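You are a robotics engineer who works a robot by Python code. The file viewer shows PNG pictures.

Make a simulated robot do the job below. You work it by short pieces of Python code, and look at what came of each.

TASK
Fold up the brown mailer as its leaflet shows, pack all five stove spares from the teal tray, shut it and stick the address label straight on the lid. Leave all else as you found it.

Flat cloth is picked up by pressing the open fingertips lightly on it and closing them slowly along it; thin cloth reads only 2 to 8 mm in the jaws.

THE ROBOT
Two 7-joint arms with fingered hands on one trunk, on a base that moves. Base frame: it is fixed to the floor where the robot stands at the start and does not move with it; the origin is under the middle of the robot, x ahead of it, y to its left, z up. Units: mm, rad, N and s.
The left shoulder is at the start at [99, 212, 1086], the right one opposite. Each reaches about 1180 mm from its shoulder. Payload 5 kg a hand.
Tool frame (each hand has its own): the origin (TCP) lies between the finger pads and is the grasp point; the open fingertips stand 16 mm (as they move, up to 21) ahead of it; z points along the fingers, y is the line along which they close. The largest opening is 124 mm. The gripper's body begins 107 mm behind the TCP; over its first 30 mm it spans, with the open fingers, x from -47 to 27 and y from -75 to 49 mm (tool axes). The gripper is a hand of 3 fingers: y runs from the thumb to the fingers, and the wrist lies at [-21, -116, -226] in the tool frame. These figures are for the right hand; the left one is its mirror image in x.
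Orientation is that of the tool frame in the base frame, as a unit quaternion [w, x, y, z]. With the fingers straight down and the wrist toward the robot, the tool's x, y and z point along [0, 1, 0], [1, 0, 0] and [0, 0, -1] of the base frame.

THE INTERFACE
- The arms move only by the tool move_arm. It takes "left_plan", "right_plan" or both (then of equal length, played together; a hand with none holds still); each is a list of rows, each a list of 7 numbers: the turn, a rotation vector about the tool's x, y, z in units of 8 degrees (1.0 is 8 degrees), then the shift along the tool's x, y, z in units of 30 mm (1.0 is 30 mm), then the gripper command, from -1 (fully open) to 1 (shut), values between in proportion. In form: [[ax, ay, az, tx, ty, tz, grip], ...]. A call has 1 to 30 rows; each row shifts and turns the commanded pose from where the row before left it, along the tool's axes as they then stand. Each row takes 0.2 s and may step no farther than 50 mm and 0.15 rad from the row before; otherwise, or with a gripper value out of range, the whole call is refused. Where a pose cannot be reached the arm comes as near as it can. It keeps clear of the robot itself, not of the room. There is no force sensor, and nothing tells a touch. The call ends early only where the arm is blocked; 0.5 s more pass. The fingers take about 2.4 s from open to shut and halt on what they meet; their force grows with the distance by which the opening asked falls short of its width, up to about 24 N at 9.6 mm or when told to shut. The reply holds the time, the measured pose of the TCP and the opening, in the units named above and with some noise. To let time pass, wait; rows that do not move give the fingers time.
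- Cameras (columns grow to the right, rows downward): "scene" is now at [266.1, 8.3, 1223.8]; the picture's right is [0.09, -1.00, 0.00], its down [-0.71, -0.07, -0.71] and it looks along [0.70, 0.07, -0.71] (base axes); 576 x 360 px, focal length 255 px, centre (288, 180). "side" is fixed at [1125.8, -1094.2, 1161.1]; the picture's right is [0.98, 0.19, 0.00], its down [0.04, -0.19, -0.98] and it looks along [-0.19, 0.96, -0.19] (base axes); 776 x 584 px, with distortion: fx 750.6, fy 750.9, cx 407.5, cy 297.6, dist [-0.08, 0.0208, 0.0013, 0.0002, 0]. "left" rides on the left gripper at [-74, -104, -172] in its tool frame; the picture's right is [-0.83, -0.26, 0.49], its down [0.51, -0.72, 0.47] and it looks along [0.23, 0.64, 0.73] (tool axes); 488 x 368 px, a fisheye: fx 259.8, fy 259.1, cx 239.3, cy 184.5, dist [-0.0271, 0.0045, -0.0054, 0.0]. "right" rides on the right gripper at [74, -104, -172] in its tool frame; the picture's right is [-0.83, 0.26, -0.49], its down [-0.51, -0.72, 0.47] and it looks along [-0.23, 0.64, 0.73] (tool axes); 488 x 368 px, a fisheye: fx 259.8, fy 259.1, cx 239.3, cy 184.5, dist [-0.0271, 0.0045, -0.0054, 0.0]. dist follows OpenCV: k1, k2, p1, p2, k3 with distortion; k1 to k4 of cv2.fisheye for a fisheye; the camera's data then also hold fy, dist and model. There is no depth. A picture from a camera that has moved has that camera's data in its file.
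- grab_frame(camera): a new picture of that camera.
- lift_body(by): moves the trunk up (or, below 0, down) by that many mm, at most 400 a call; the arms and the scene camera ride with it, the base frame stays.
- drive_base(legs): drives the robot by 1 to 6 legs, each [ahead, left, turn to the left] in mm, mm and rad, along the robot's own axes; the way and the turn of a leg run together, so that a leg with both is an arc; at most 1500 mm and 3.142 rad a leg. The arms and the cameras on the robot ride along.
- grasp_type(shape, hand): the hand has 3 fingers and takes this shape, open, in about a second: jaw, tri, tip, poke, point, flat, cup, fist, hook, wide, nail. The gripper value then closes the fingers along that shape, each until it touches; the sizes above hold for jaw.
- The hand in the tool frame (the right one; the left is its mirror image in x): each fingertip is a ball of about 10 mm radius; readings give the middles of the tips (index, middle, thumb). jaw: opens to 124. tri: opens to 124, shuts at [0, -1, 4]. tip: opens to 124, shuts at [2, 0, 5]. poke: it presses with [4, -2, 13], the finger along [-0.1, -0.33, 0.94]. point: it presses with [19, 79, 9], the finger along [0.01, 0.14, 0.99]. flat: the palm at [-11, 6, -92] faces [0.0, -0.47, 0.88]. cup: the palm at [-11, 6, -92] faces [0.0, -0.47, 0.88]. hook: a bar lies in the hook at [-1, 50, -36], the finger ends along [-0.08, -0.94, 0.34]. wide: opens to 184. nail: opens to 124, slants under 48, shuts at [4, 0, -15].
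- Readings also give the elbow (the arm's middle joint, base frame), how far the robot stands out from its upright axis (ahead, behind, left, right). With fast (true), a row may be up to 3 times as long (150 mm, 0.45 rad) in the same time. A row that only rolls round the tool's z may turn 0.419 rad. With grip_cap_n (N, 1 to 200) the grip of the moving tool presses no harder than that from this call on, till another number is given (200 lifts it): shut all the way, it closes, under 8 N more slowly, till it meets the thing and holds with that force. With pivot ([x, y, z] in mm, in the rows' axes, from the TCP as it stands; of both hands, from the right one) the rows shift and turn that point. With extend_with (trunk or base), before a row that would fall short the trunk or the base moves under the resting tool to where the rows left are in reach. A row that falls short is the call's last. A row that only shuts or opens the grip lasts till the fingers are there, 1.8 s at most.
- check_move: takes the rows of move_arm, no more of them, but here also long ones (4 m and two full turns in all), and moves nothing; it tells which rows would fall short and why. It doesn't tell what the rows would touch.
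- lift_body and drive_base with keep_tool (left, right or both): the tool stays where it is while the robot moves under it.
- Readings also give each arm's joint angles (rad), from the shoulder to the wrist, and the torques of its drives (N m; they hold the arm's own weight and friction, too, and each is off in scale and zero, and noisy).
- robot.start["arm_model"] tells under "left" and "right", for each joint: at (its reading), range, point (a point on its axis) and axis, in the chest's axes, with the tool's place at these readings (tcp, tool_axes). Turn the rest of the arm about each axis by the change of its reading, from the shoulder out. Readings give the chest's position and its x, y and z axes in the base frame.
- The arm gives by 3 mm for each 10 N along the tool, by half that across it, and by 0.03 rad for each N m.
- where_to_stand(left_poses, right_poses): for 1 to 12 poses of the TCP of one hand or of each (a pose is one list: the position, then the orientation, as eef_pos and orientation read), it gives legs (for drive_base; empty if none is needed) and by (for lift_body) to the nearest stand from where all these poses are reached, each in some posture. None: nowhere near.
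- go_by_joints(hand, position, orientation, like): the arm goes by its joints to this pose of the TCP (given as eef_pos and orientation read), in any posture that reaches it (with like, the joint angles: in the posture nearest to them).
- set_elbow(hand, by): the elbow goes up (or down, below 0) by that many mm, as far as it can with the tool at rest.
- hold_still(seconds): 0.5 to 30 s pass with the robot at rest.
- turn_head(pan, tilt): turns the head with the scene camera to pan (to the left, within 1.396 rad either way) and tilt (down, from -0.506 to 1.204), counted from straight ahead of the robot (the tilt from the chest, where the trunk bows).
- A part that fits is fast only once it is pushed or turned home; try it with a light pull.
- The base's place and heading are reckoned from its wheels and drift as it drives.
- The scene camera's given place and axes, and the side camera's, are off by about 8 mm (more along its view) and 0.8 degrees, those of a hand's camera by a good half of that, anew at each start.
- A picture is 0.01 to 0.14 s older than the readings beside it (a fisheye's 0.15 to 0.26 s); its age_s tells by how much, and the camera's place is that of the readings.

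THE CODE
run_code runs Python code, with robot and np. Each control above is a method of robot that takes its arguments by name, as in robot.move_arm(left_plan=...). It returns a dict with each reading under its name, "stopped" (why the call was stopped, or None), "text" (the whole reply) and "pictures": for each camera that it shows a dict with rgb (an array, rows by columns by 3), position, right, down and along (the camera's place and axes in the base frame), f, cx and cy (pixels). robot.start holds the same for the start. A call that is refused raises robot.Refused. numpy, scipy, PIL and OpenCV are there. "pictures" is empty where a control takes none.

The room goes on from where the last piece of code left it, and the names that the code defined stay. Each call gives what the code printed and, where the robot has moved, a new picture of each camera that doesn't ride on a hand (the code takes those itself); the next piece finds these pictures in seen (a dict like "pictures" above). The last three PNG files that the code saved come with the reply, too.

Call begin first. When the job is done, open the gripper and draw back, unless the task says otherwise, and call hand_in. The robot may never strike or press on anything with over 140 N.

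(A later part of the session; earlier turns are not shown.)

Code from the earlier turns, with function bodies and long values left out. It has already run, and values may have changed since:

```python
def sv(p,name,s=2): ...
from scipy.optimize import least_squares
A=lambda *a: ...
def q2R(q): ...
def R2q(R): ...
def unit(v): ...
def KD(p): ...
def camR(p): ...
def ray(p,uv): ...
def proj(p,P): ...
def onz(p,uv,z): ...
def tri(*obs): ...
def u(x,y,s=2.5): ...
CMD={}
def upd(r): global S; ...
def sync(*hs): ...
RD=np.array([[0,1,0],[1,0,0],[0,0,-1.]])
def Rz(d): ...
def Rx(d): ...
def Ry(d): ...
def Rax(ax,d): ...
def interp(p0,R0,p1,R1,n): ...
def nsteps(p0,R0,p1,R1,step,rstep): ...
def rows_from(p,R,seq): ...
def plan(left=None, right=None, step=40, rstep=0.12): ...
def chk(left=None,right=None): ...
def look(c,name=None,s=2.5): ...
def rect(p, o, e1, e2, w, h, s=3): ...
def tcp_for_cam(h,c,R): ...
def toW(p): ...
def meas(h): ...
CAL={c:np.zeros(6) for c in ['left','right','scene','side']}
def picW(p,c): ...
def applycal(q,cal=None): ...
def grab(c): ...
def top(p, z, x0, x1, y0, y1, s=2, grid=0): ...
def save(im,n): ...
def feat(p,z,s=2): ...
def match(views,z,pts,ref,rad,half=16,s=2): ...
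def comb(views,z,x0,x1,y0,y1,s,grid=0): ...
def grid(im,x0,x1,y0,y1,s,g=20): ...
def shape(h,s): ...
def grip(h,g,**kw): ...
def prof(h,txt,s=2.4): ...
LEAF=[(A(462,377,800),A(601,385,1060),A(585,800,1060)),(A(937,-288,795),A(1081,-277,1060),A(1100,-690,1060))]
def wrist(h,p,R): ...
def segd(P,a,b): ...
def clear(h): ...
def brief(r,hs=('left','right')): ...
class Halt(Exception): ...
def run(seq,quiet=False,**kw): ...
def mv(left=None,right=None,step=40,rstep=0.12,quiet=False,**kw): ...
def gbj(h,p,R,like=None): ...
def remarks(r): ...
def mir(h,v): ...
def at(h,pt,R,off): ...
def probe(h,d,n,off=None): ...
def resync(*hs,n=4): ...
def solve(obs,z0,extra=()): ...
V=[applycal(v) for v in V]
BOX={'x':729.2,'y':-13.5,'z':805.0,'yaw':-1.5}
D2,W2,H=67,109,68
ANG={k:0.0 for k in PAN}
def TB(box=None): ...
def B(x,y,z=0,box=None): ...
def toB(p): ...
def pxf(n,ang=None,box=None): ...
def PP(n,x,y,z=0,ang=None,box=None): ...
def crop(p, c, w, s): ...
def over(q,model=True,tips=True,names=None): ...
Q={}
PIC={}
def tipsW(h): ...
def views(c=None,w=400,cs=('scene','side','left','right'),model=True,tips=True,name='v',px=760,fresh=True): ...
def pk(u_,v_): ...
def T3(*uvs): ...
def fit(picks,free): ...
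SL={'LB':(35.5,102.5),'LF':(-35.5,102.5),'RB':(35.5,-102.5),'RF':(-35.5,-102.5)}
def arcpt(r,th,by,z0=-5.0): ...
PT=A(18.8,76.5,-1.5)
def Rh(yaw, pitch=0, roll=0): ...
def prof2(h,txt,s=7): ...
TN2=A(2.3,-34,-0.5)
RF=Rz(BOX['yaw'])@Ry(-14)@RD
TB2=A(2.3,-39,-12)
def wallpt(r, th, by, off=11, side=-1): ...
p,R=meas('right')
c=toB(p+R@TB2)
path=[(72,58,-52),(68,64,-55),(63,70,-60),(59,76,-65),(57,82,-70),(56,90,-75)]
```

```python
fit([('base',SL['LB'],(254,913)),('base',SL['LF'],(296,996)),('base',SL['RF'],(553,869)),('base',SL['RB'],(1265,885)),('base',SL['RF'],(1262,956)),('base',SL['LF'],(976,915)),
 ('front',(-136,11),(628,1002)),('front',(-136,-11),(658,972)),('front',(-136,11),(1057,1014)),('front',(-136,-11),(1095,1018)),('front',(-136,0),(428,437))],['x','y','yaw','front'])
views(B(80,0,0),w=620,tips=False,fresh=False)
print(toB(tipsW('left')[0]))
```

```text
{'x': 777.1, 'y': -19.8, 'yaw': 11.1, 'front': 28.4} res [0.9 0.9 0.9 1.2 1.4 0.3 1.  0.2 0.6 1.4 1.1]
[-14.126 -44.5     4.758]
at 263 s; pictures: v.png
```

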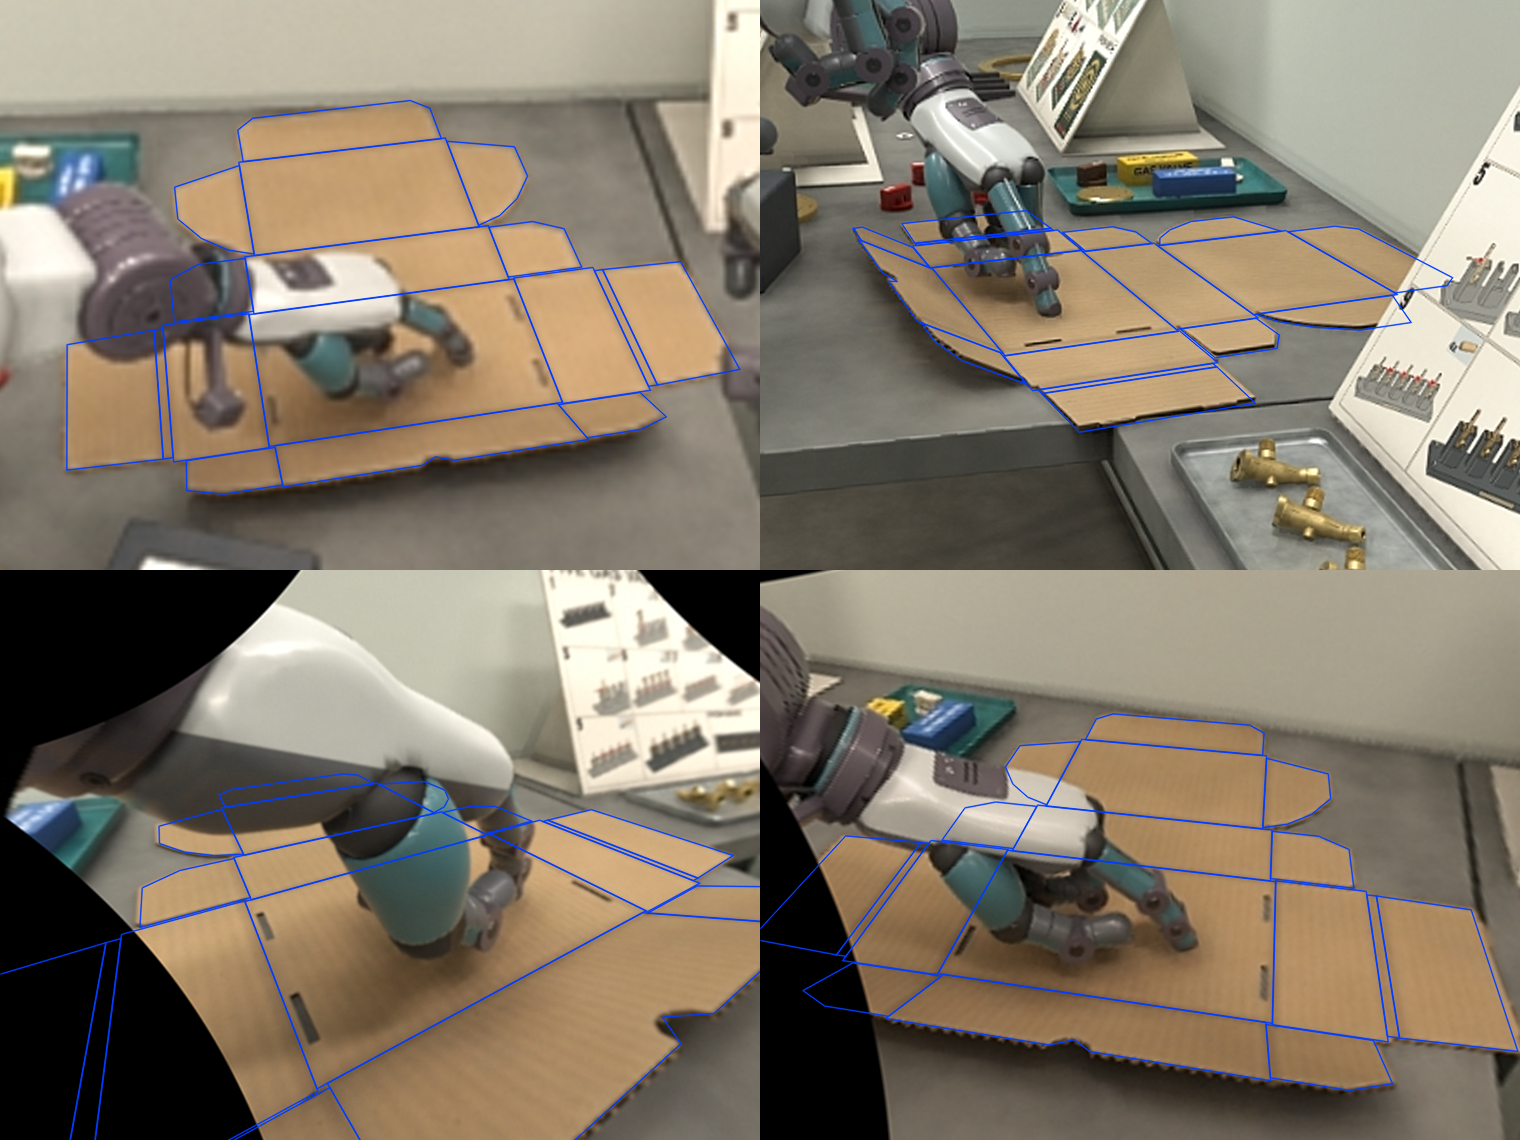

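```python
mv(left=(CMD['left'][0]+A(0,0,5),None),step=3)
mv(left=(CMD['left'][0]+A(-40,-10,0),None),step=5)
print(tipsW('left')[0])
views(B(80,0,0),w=620,tips=False)
```

```text
left [744.7   7.6 794.9] err [ 2.  -1.1  1.7] [-1.1 -0.5  0.2] w 0.2 elb [ 415.  472. 1147.] clr 93 q [ 1.46  0.65 -1.63  1.56  1.19 -0.41  0.04]
left [704.6  -1.7 795.6] err [ 1.8 -0.4  2.4] [-0.8 -0.3  0.3] w 0.2 elb [ 392.  488. 1130.] clr 106 q [ 1.4   0.69 -1.58  1.67  1.   -0.46  0.19]
[732.642 -74.654 809.33 ]
at 266 s; pictures: scene, side, v.png
```

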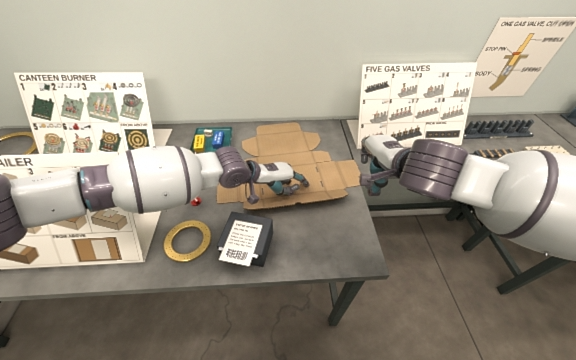

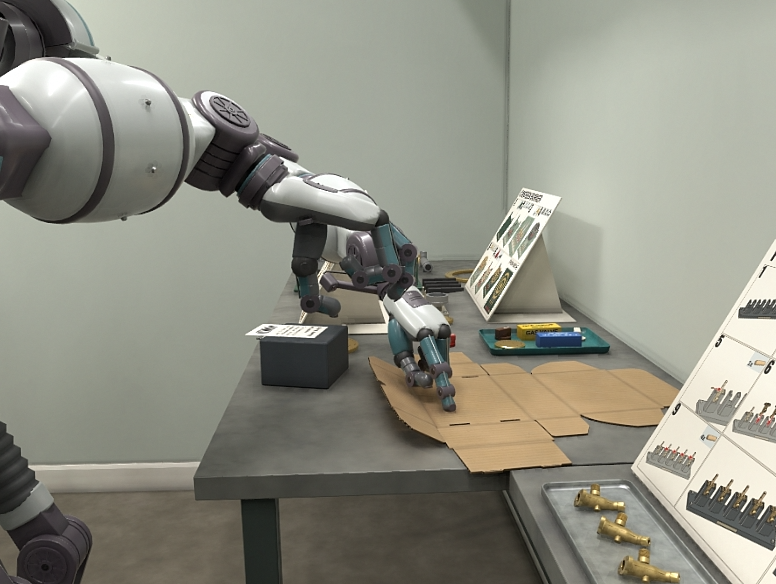

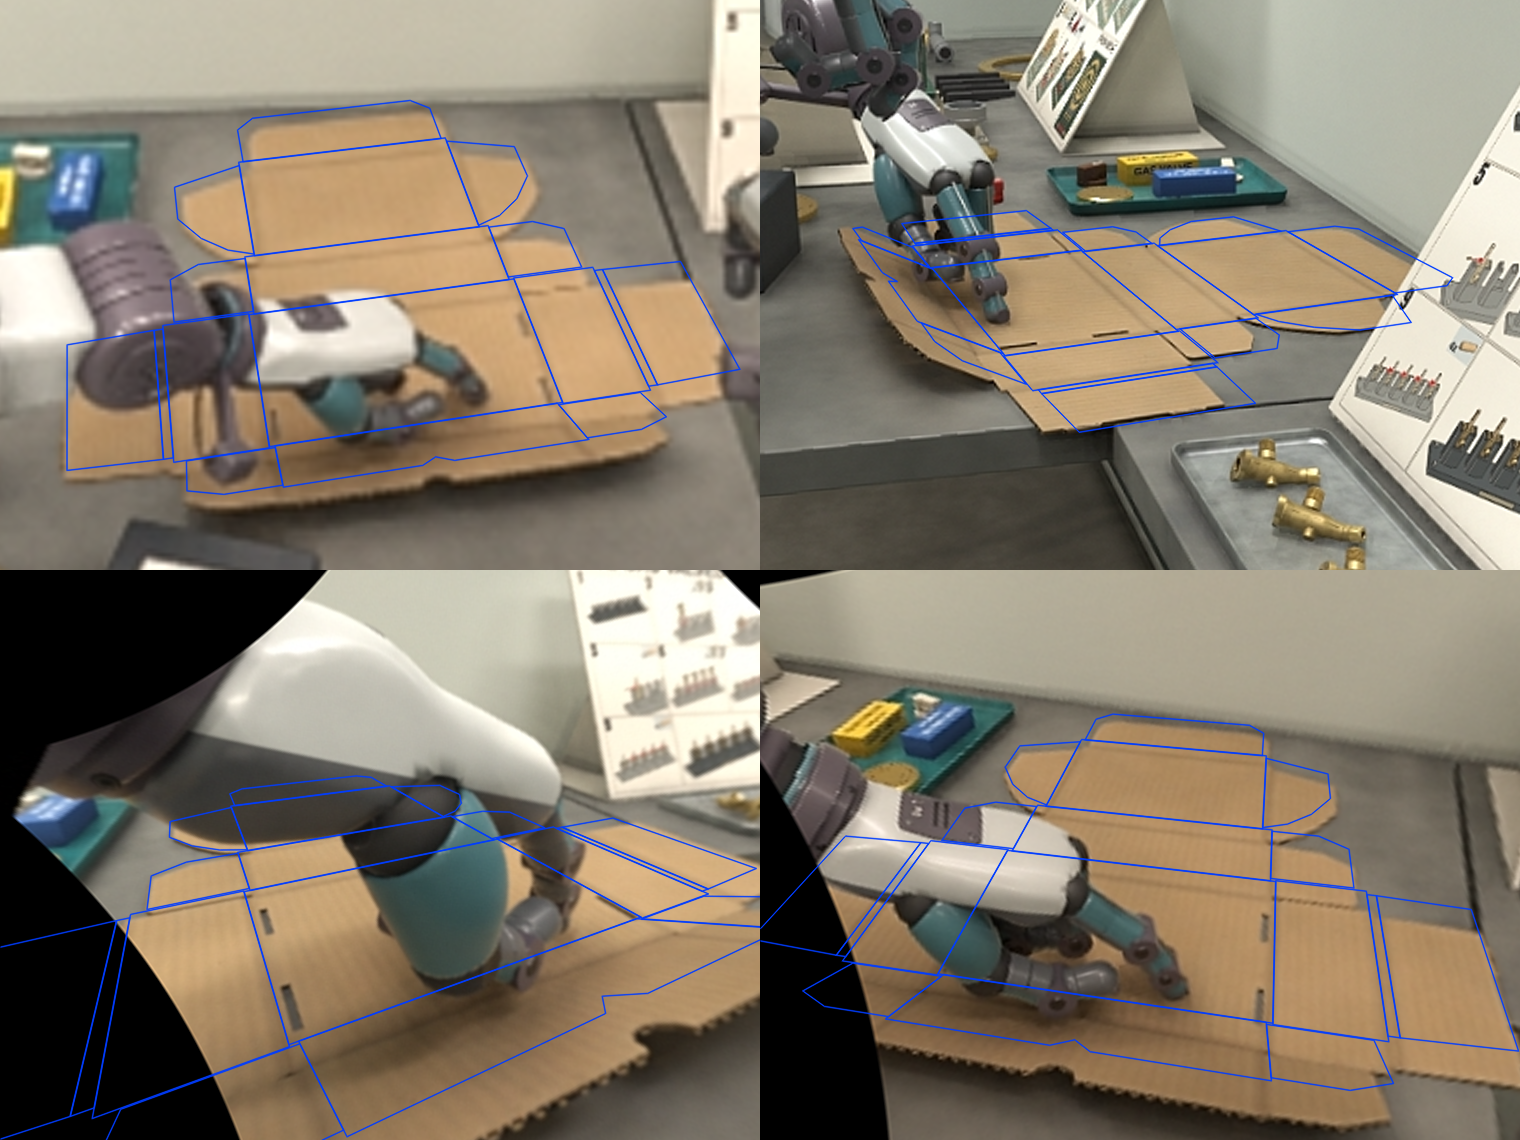

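```python
mv(left=[(CMD['left'][0]+A(0,0,60),None),(A(640,120,1050),RD)],right=[(None,None),(A(600,-220,1050),RD)])
REF={c:grab(c) for c in ('scene','side')}
r=upd(robot.drive_base(legs=[[25,-140,0]])); print(r['stopped'],remarks(r),toW((*r['robot x, y, heading'][:2],0)),r['robot x, y, heading'][2])
sync(); resync('left','right'); brief(r)
upd(robot.turn_head(pan=0.12,tilt=0.8))
views(B(60,0,0),w=760,tips=True)
```

```text
left [ 640.9  120.5 1049.4] err [ 0.9  0.5 -0.6] [-0.1 -0.1 -0. ] w 118.8 elb [ 368.  553. 1221.] clr 246 q [ 1.58  0.87 -1.3   2.2   0.8  -1.51  1.26]
right [ 600.5 -220.5 1049.8] err [ 0.5 -0.5 -0.2] [ 0.4  0.  -0.2] w 53.8 elb [ 268. -627. 1218.] clr 422 q [ 1.41  1.11 -1.13  2.31  0.84 -1.43  1.14]
None [] [  28.994 -141.732    0.   ] 0.217
resync left [ 0.3 -1.9  0.7]
resync right [ 1.4 -1.6  0.5]
left [ 663.8  -19.8 1050.4] err [-0.1 -0.1  0. ] [-0.  0.  0.] w 118.8 elb [ 394.  416. 1220.] clr 251 q [ 1.58  0.87 -1.3   2.2   0.8  -1.51  1.26]
right [ 624.1 -361.3 1050.5] err [ 0.  -0.1 -0. ] [-0. -0.  0.] w 53.8 elb [ 294. -767. 1221.] clr 400 q [ 1.42  1.11 -1.13  2.31  0.84 -1.43  1.14]
at 275 s; pictures: scene, side, v.png
```

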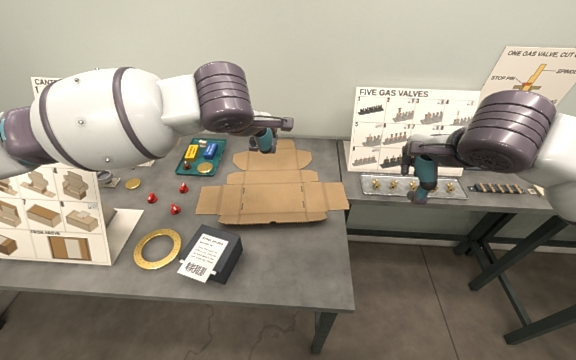

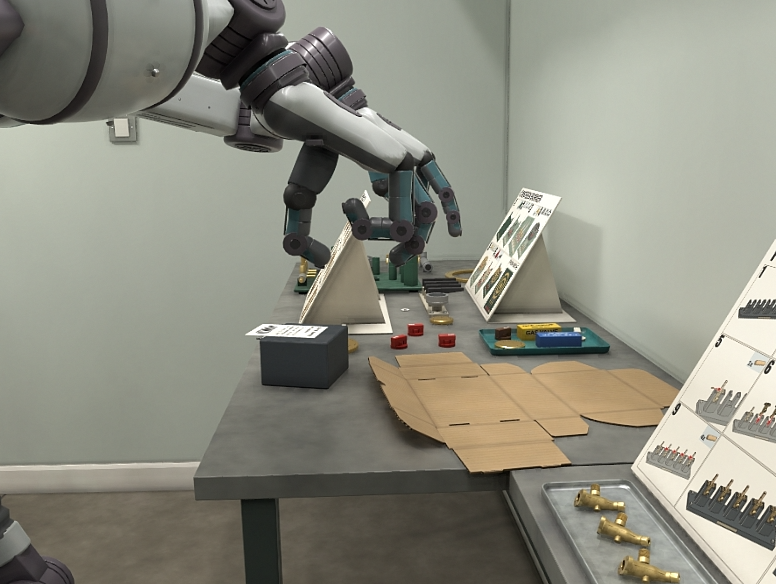

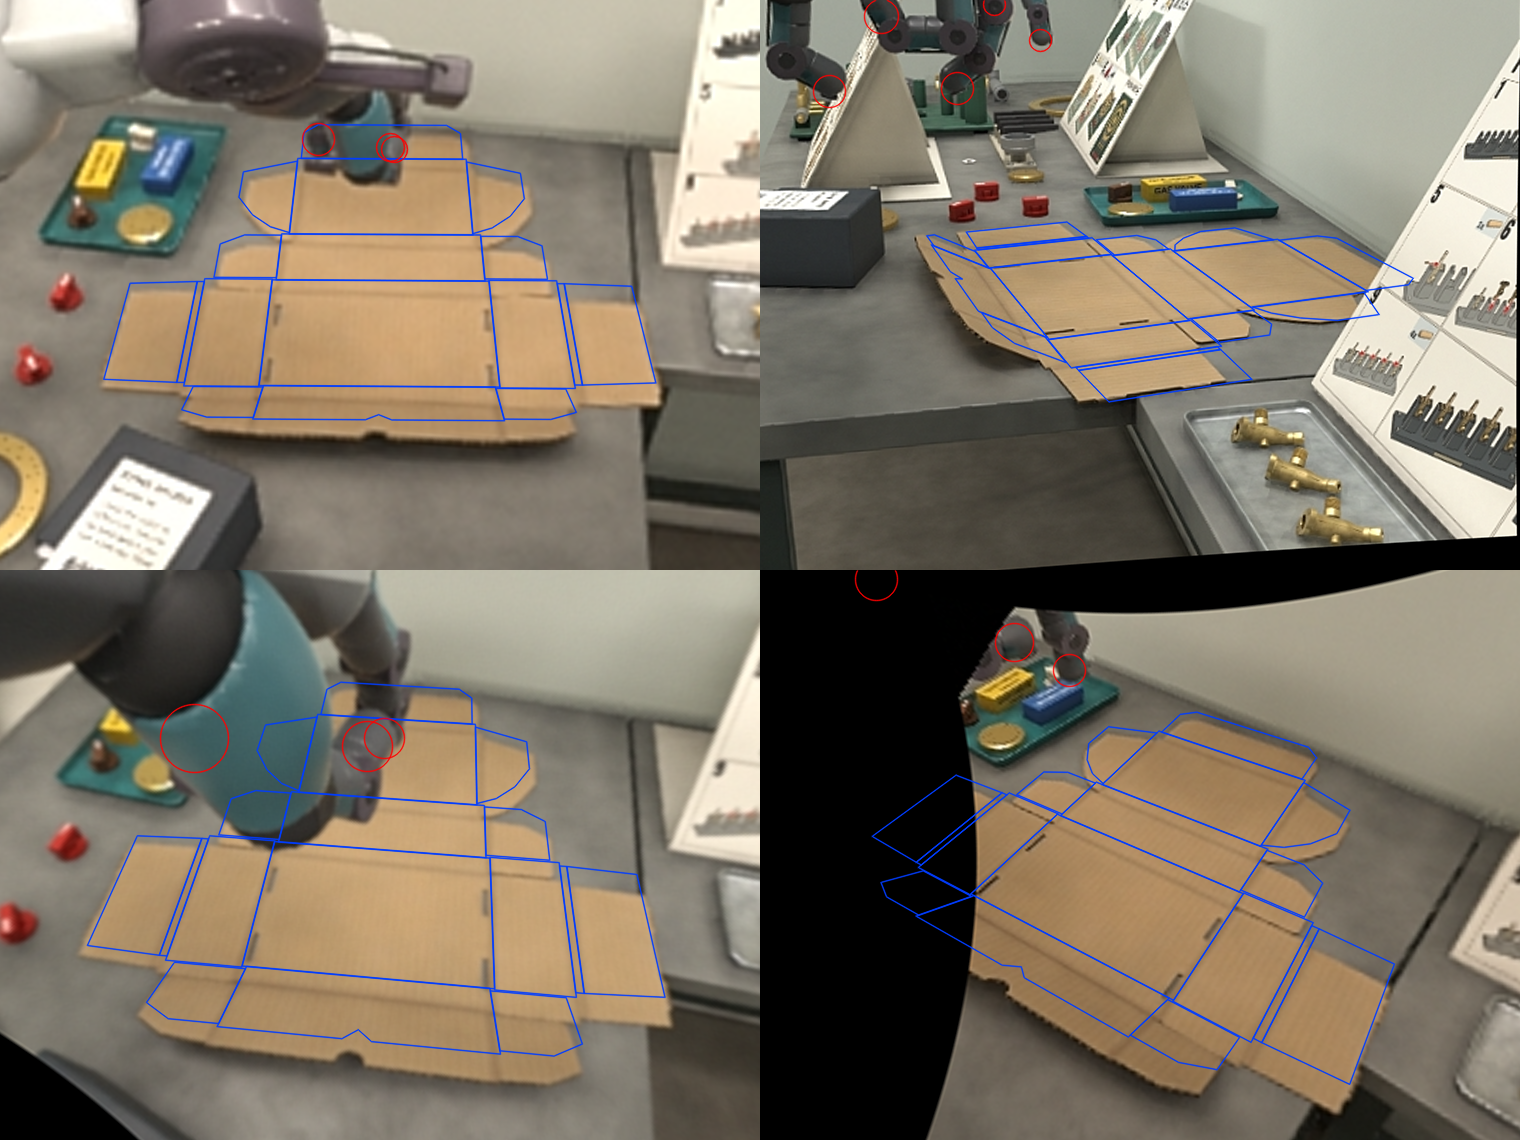

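```python
fit([('base',SL['LB'],(271,879)),('base',SL['LF'],(253,947)),('base',SL['RB'],(485,902)),('base',SL['RF'],(485,973)),
 ('base',SL['LB'],(1035,843)),('base',SL['LF'],(987,885)),('base',SL['RB'],(1213,929)),('base',SL['RF'],(1173,987)),
 ('base',SL['LB'],(277,315)),('base',SL['LF'],(267,370)),('base',SL['RB'],(487,319)),('base',SL['RF'],(490,377)),
 ('front',(-136,11),(335,1060)),('front',(-136,-11),(364,1063)),('front',(-136,0),(375,437))],['x','y','yaw','front'])
views(B(30,0,0),w=420,cs=('side',),tips=True,fresh=False,px=1500,model=False)
```

```text
{'x': 760.2, 'y': -23.5, 'yaw': 9.6, 'front': 29.4} res [1.6 1.1 0.7 1.3 1.5 0.4 1.  1.4 2.1 0.6 0.3 0.7 0.8 1.3 1.4]
at 275 s; pictures: v.png
```

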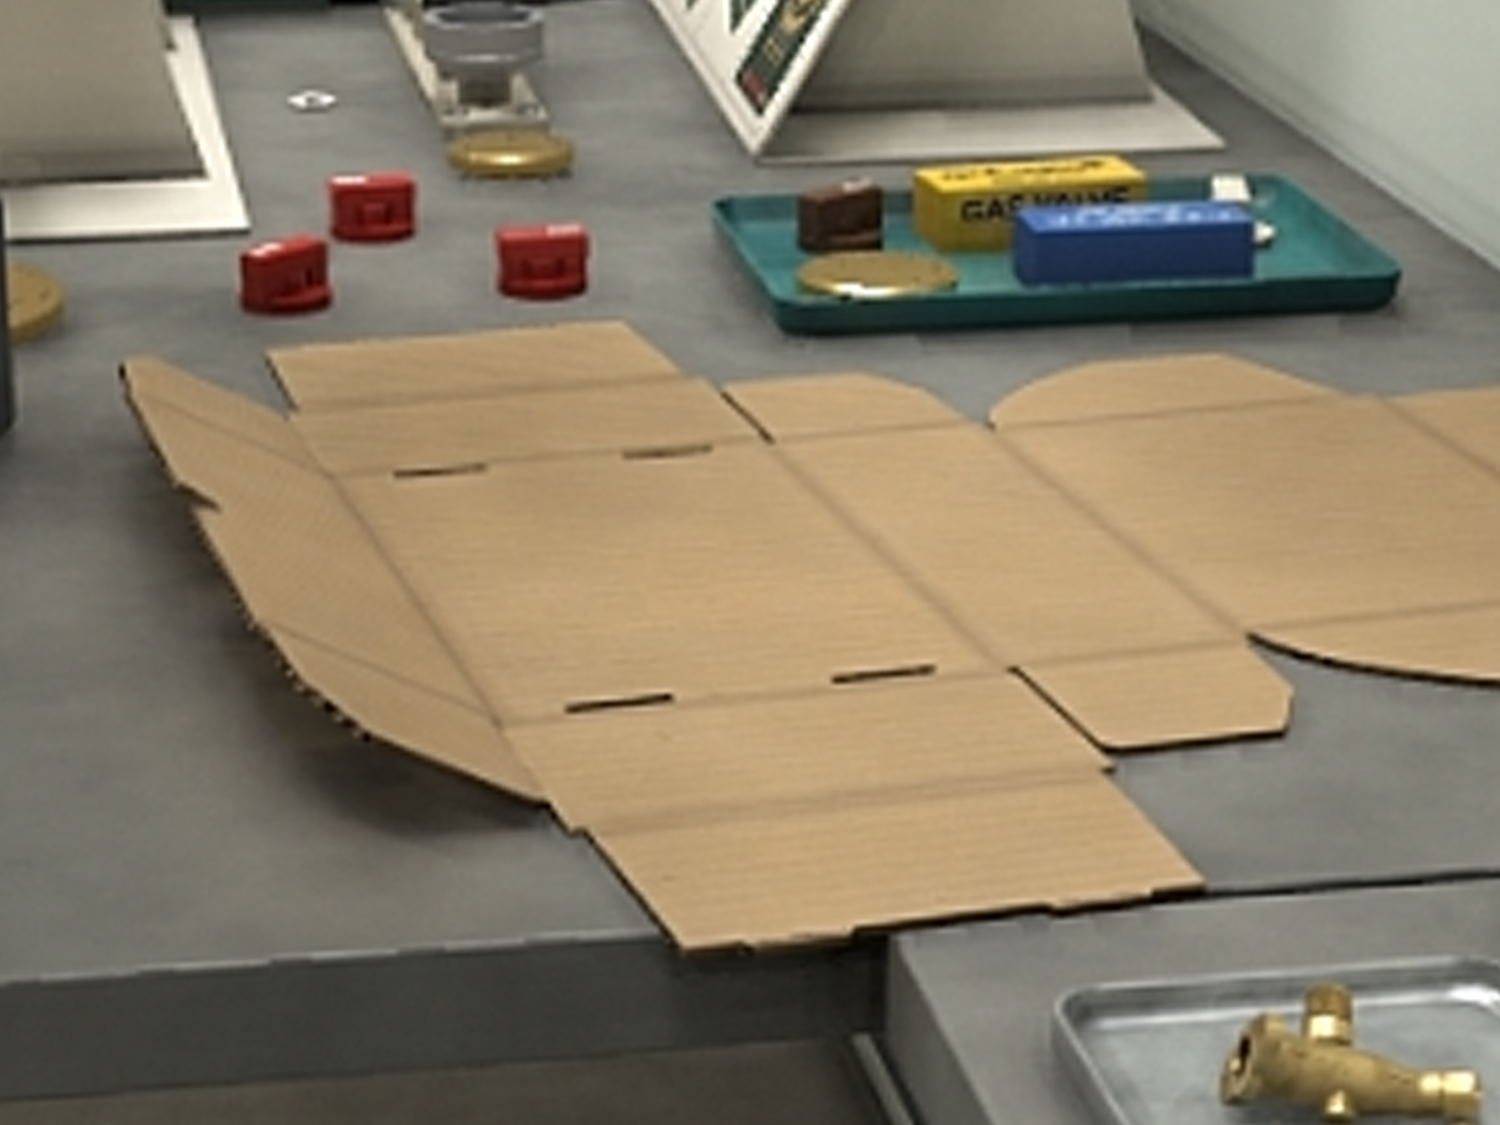

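```python
sp=[(SL['LF'],(441,470)),(SL['LB'],(668,452)),(SL['RF'],(620,703)),(SL['RB'],(884,673)),((-61,251),(268,353)),((61,251),(626,321)),((-61,-251),(682,946)),((61,-251),(1204,881)),((135,-105),(1245,634)),((135,105),(985,426))]
so=[]
for xy,uv in sp:
    o,d=ray(Q['side'],uv); so.append((B(*xy,0.5),proj(PIC['side'],o+d*1000)[0]))
def res(x):
    v=applycal(PIC['side'],{'side':x})
    return np.r_[((proj(v,np.array([a for a,b in so]))-np.array([b for a,b in so]))/0.7).ravel(),(x[:3]-A(0,-1,0))/A(5,1.5,15)]
r=least_squares(res,CAL['side'],x_scale='jac'); print(r.x,res(r.x)); CAL['side']=r.x
RL=Rh(BOX['yaw']-85,10)
mv(left=[(at('left',B(35,10,120),RL,PT),RL),(at('left',B(35,10,20),RL,PT),RL)])
mv(left=(at('left',B(35,10,2),RL,PT),RL),step=6)
RF=Rh(BOX['yaw'],14)
mv(right=[(at('right',B(-160,-70,100),RF,TB2),RF),(at('right',B(-160,-70,16),RF,TB2),RF)])
mv(right=(at('right',B(-135,-70,14),RF,TB2),RF),step=8)
views(B(-60,-50,35),w=260)
```

```text
[  4.289  -0.319 -10.917  -0.001   0.002  -0.006] [ 0.357  0.56   0.829 -0.251 -0.138  0.111  0.561  0.363  0.298 -0.516 -0.209  0.148  0.17   0.149 -0.238 -0.175  0.575  1.183 -2.205 -1.587  0.858
  0.454 -0.728]
left [792.   71.3 808.8] err [-0.3  1.7 -1.4] [-0.1  0.1 -0. ] w 118.8 elb [ 376.  382. 1124.] clr 85 q [ 1.29  0.78 -1.23  1.27  1.98 -0.91 -1.21]
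left [791.7  69.8 794.8] err [-0.5  0.2  2.6] [-0.8  0.   0. ] w 0.0 elb [ 377.  379. 1112.] clr 85 q [ 1.28  0.77 -1.24  1.24  2.01 -0.9  -1.25]
right [ 654.8 -114.5  819.3] err [0.1 0.2 0.5] [ 0.   0.  -0.1] w 53.8 elb [ 384. -591. 1040.] clr 332 q [ 1.16  0.59 -1.44  2.    0.03 -1.28  1.35]
right [ 680.  -109.5  817.6] err [0.7 1.  0.8] [ 0.  -0.1 -0.1] w 53.8 elb [ 391. -581. 1044.] clr 313 q [ 1.18  0.57 -1.43  1.95  0.06 -1.25  1.34]
at 284 s; pictures: scene, side, v.png
```

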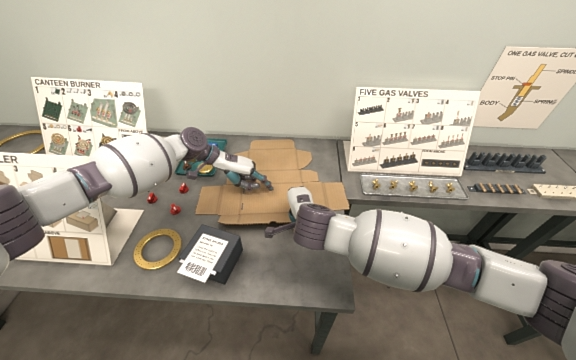

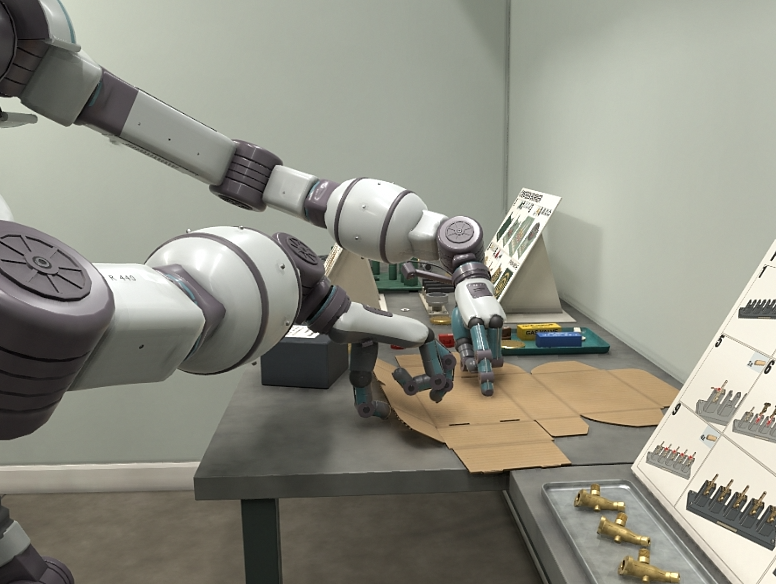

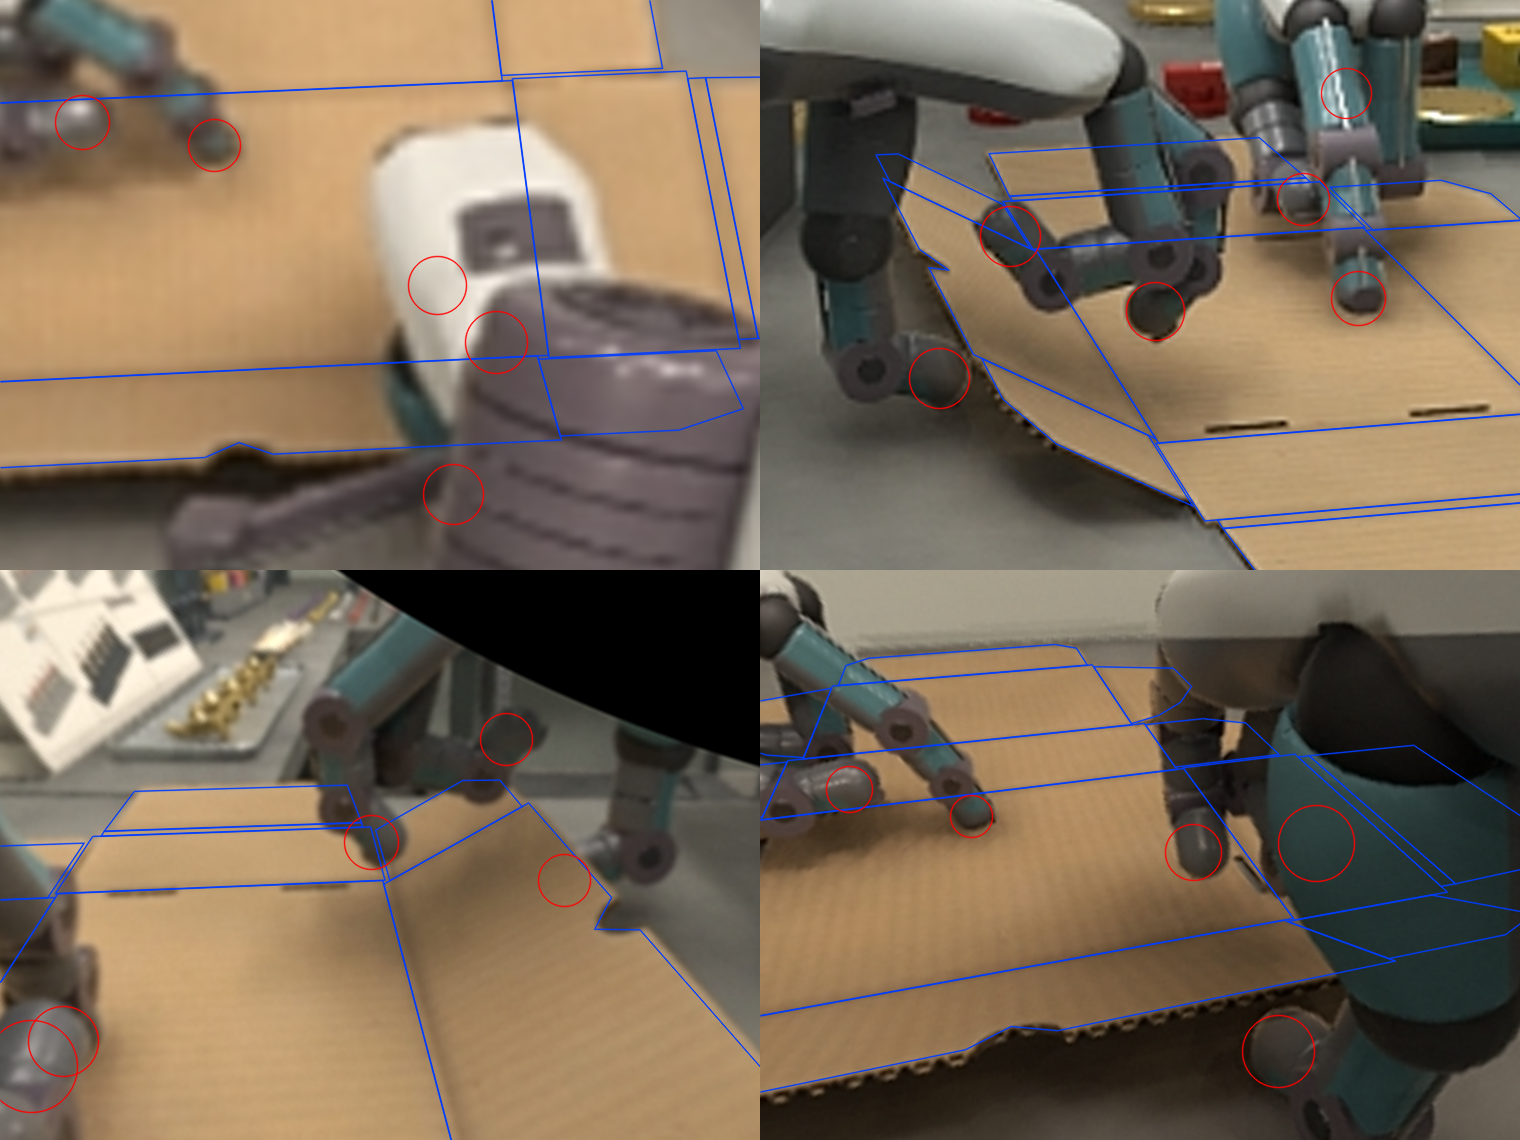

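```python
v=V[2]
print('leaflet TR',tri((v,u(163,357)),(PIC['side'],(370.5,201))))
mv(left=(at('left',B(35,10,-0.5),RL,PT),RL),step=6,quiet=True)
mv(right=[(at('right',wallpt(52,t,-70,10),RF,TB2),RF) for t in range(30,91,5)],step=6)
ANG['front']=90
views(B(-60,-50,35),w=260)
```

```text
leaflet TR (array([ 613.007,  379.46 , 1067.278]), [0.8, 0.8])
right [ 736.5 -100.9  854.3] err [ 0.  -0.  -0.5] [-0.1 -0.1  0. ] w 54.2 elb [ 421. -559. 1066.] clr 280 q [ 1.26  0.53 -1.4   1.86  0.16 -1.22  1.27]
at 289 s; pictures: scene, side, v.png
```

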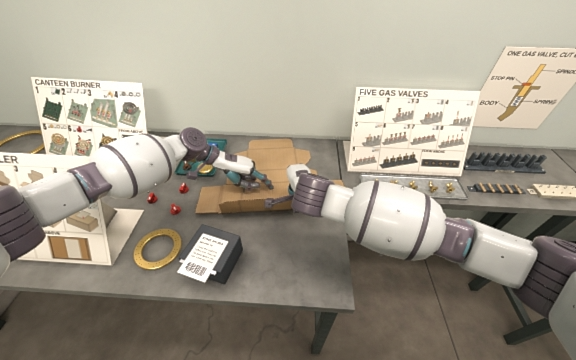

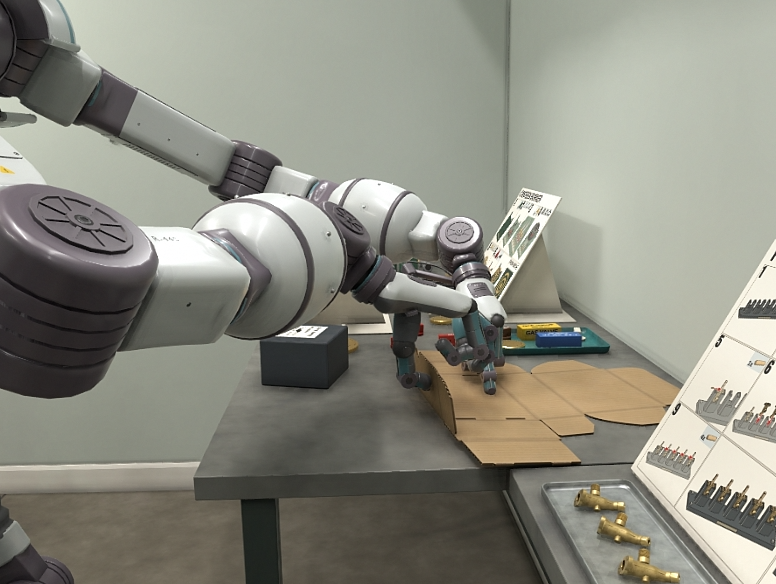

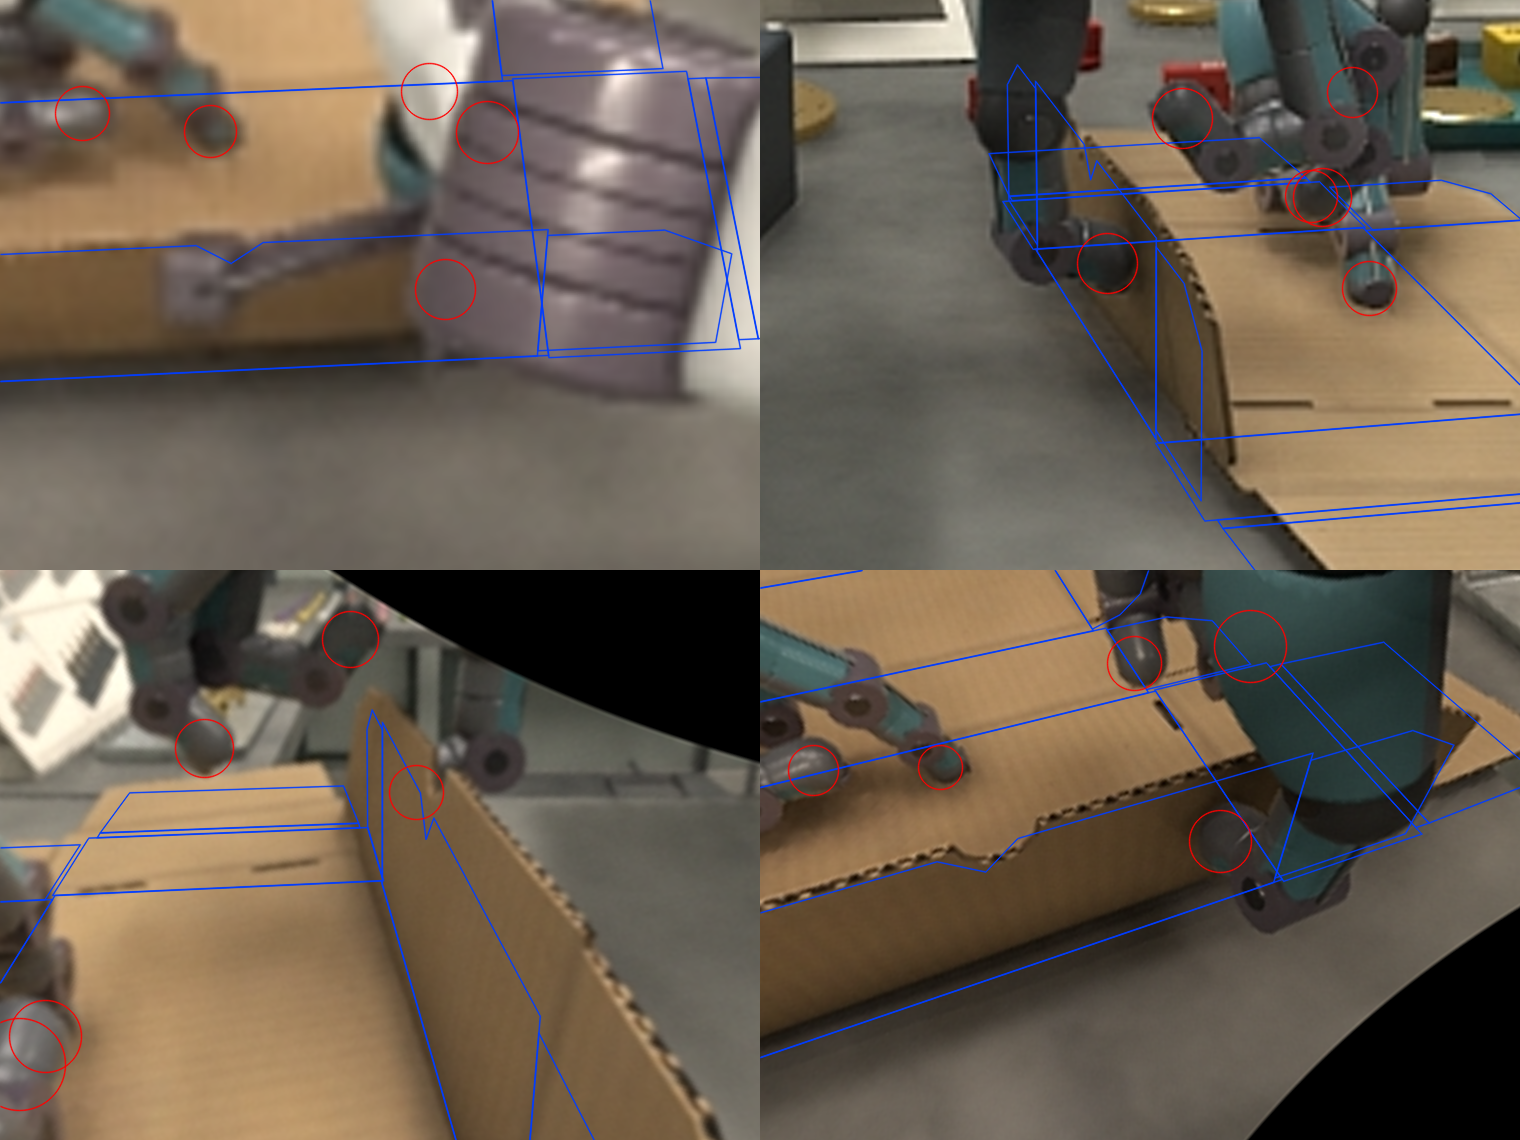

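```python
LEAF[0]=(A(462,377,800),A(613,379,1067),A(597,800,1067))
LP=np.array([a+(b-a)*s+(c-b)*t for a,b,c in LEAF for s in np.linspace(0,1,8) for t in np.linspace(0,1,12)])
mv(right=[(at('right',wallpt(52,t,-70,10),RF,TB2),RF) for t in (80,70,60,50)]+[(at('right',B(-150,-70,35),RF,TB2),RF),(at('right',B(-170,-90,140),RF,TB2),RF)],step=10)
mv(left=(at('left',B(35,10,40),RL,PT),RL),step=10)
shape('right','point')
ANG['front']=55
views(B(-20,0,20),w=380)
```

```text
right [ 647.5 -136.2  942.7] err [-0.6 -0.1 -0.1] [ 0.1 -0.1 -0.1] w 54.2 elb [ 404. -618. 1092.] clr 358 q [ 1.28  0.66 -1.35  2.2   0.22 -1.44  1.29]
left [792.4  71.1 830.2] err [ 0.2  1.5 -0. ] [-0.1 -0.1 -0.2] w 0.0 elb [ 377.  391. 1136.] clr 81 q [ 1.32  0.8  -1.25  1.3   1.99 -0.91 -1.19]
at 297 s; pictures: scene, side, v.png
```

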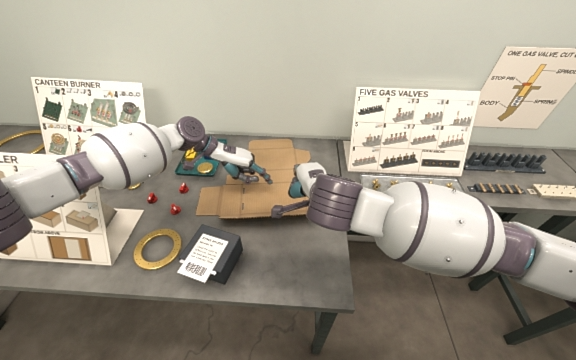

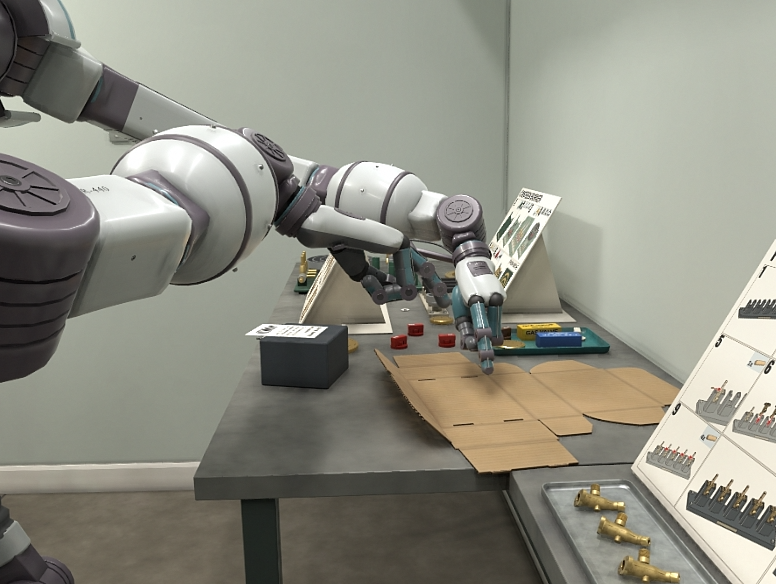

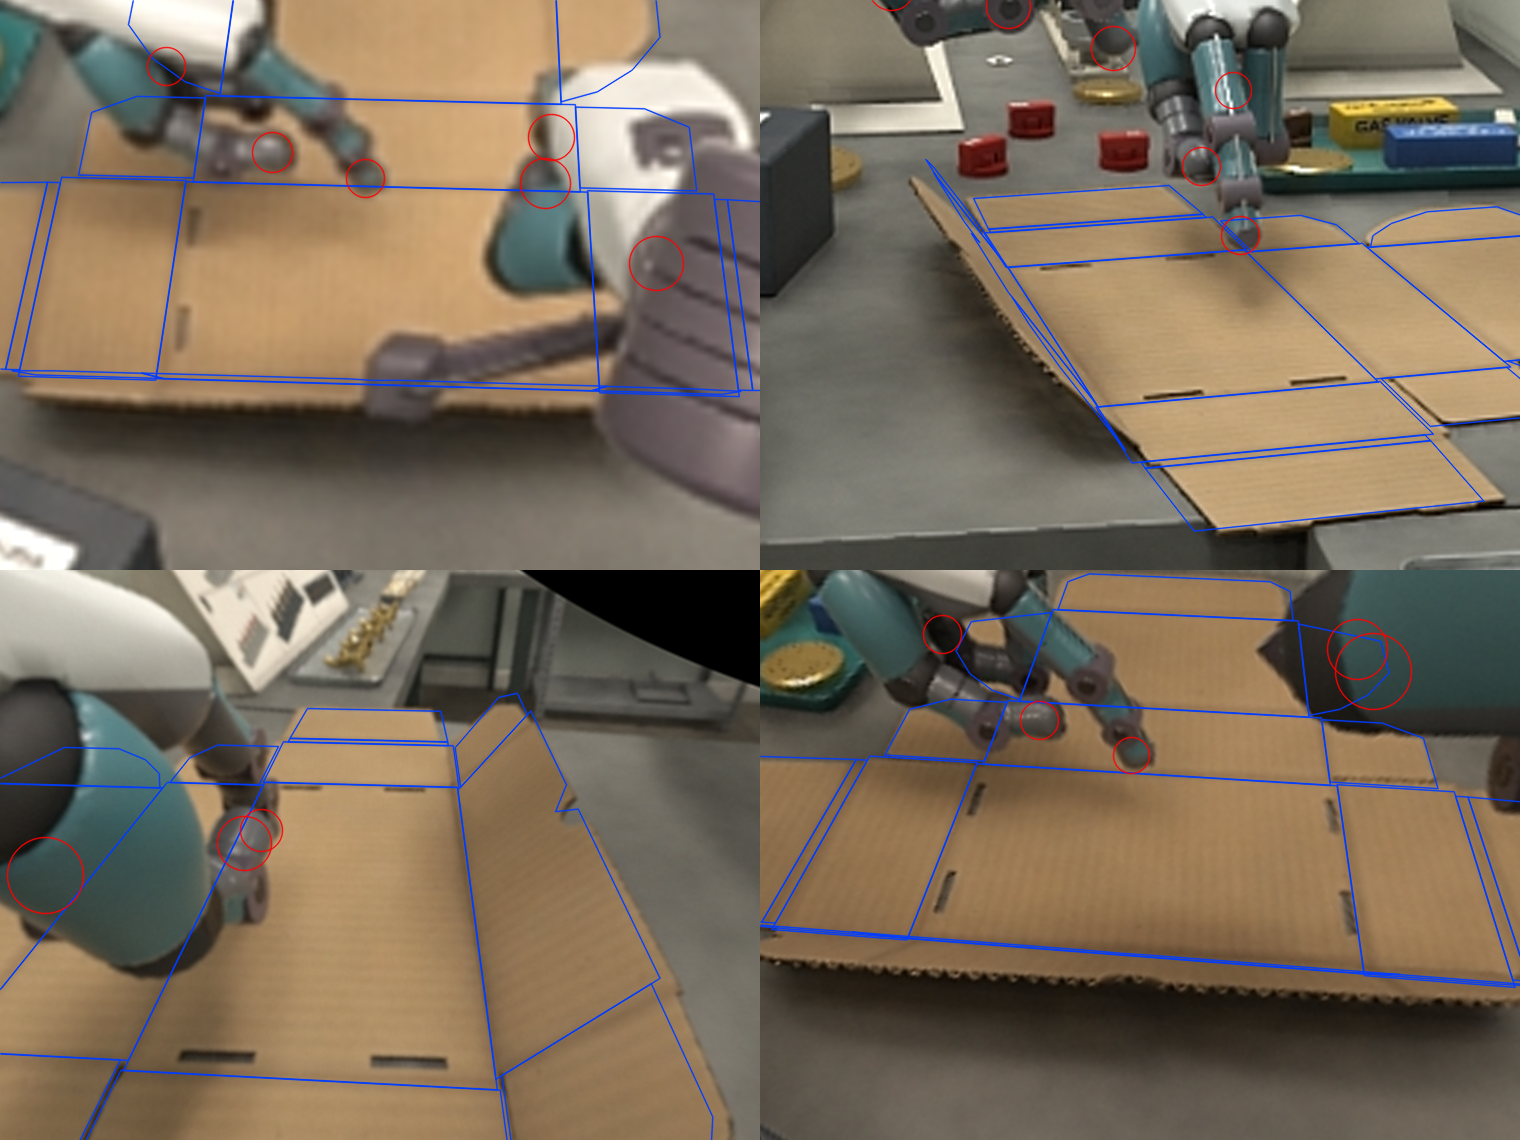

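```python
fit([('base',SL['LB'],(217,1057)),('base',SL['LF'],(409,1062)),('base',SL['RB'],(302,788)),('base',SL['RF'],(404,789)),
 ('base',SL['LB'],(977,799)),('base',SL['LF'],(945,891)),('base',SL['RB'],(1332,815)),('base',SL['RF'],(1347,912)),
 ('front',(-136,105),(682,995)),('front',(-136,11),(1098,979)),('front',(-136,-11),(1158,983))],['x','y','yaw','front'])
RL=Rh(BOX['yaw']-92,10)
mv(left=(at('left',B(20,-30,40),RL,PT),RL),step=15)
r=upd(robot.set_elbow(hand='left',by=-70)); brief(r,('left',))
mv(left=(at('left',B(3,-30,15),RL,PT),RL),step=15)
mv(left=(at('left',B(3,-30,-1),RL,PT),RL),step=5)
RP=Rh(BOX['yaw'],28)
mv(right=[(at('right',B(-170,-30,110),RP,PT),RP),(at('right',B(-150,-30,42),RP,PT),RP)],step=25)
views(B(-60,-30,35),w=300)
```

```text
{'x': 762.5, 'y': -24.7, 'yaw': 10.9, 'front': 44.2} res [0.7 0.6 0.9 0.5 1.1 0.9 0.7 0.5 2.4 0.8 0.8]
left [795.4  27.5 828. ] err [ 0.5  0.8 -2.2] [-0.1 -0.1 -0.3] w 0.0 elb [ 399.  362. 1125.] clr 105 q [ 1.34  0.73 -1.25  1.26  1.98 -0.97 -1.24]
left [794.1  28.1 828.8] err [-0.8  1.4 -1.4] [-0.1 -0.  -0.4] w 0.0 elb [ 381.  338. 1064.] clr 114 q [ 1.15  0.65 -0.89  1.26  1.72 -1.14 -1.18]
left [778.5  24.6 803.7] err [ 0.4  1.1 -1.5] [-0.1 -0.1 -0.3] w 0.0 elb [ 363.  341. 1053.] clr 118 q [ 1.1   0.66 -0.89  1.29  1.71 -1.11 -1.19]
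left [778.5  25.9 793.5] err [0.3 2.4 4.3] [-1.5 -0.2 -0.2] w 0.0 elb [ 365.  336. 1045.] clr 114 q [ 1.09  0.64 -0.88  1.26  1.73 -1.11 -1.23]
right [ 558.8 -112.8  810.7] err [-0.   0.8  0.9] [-0.   0.1 -0. ] w 0.0 elb [ 328. -610. 1005.] clr 417 q [ 1.01  0.64 -1.59  2.16 -0.46 -1.36  1.53]
at 304 s; pictures: scene, side, v.png
```

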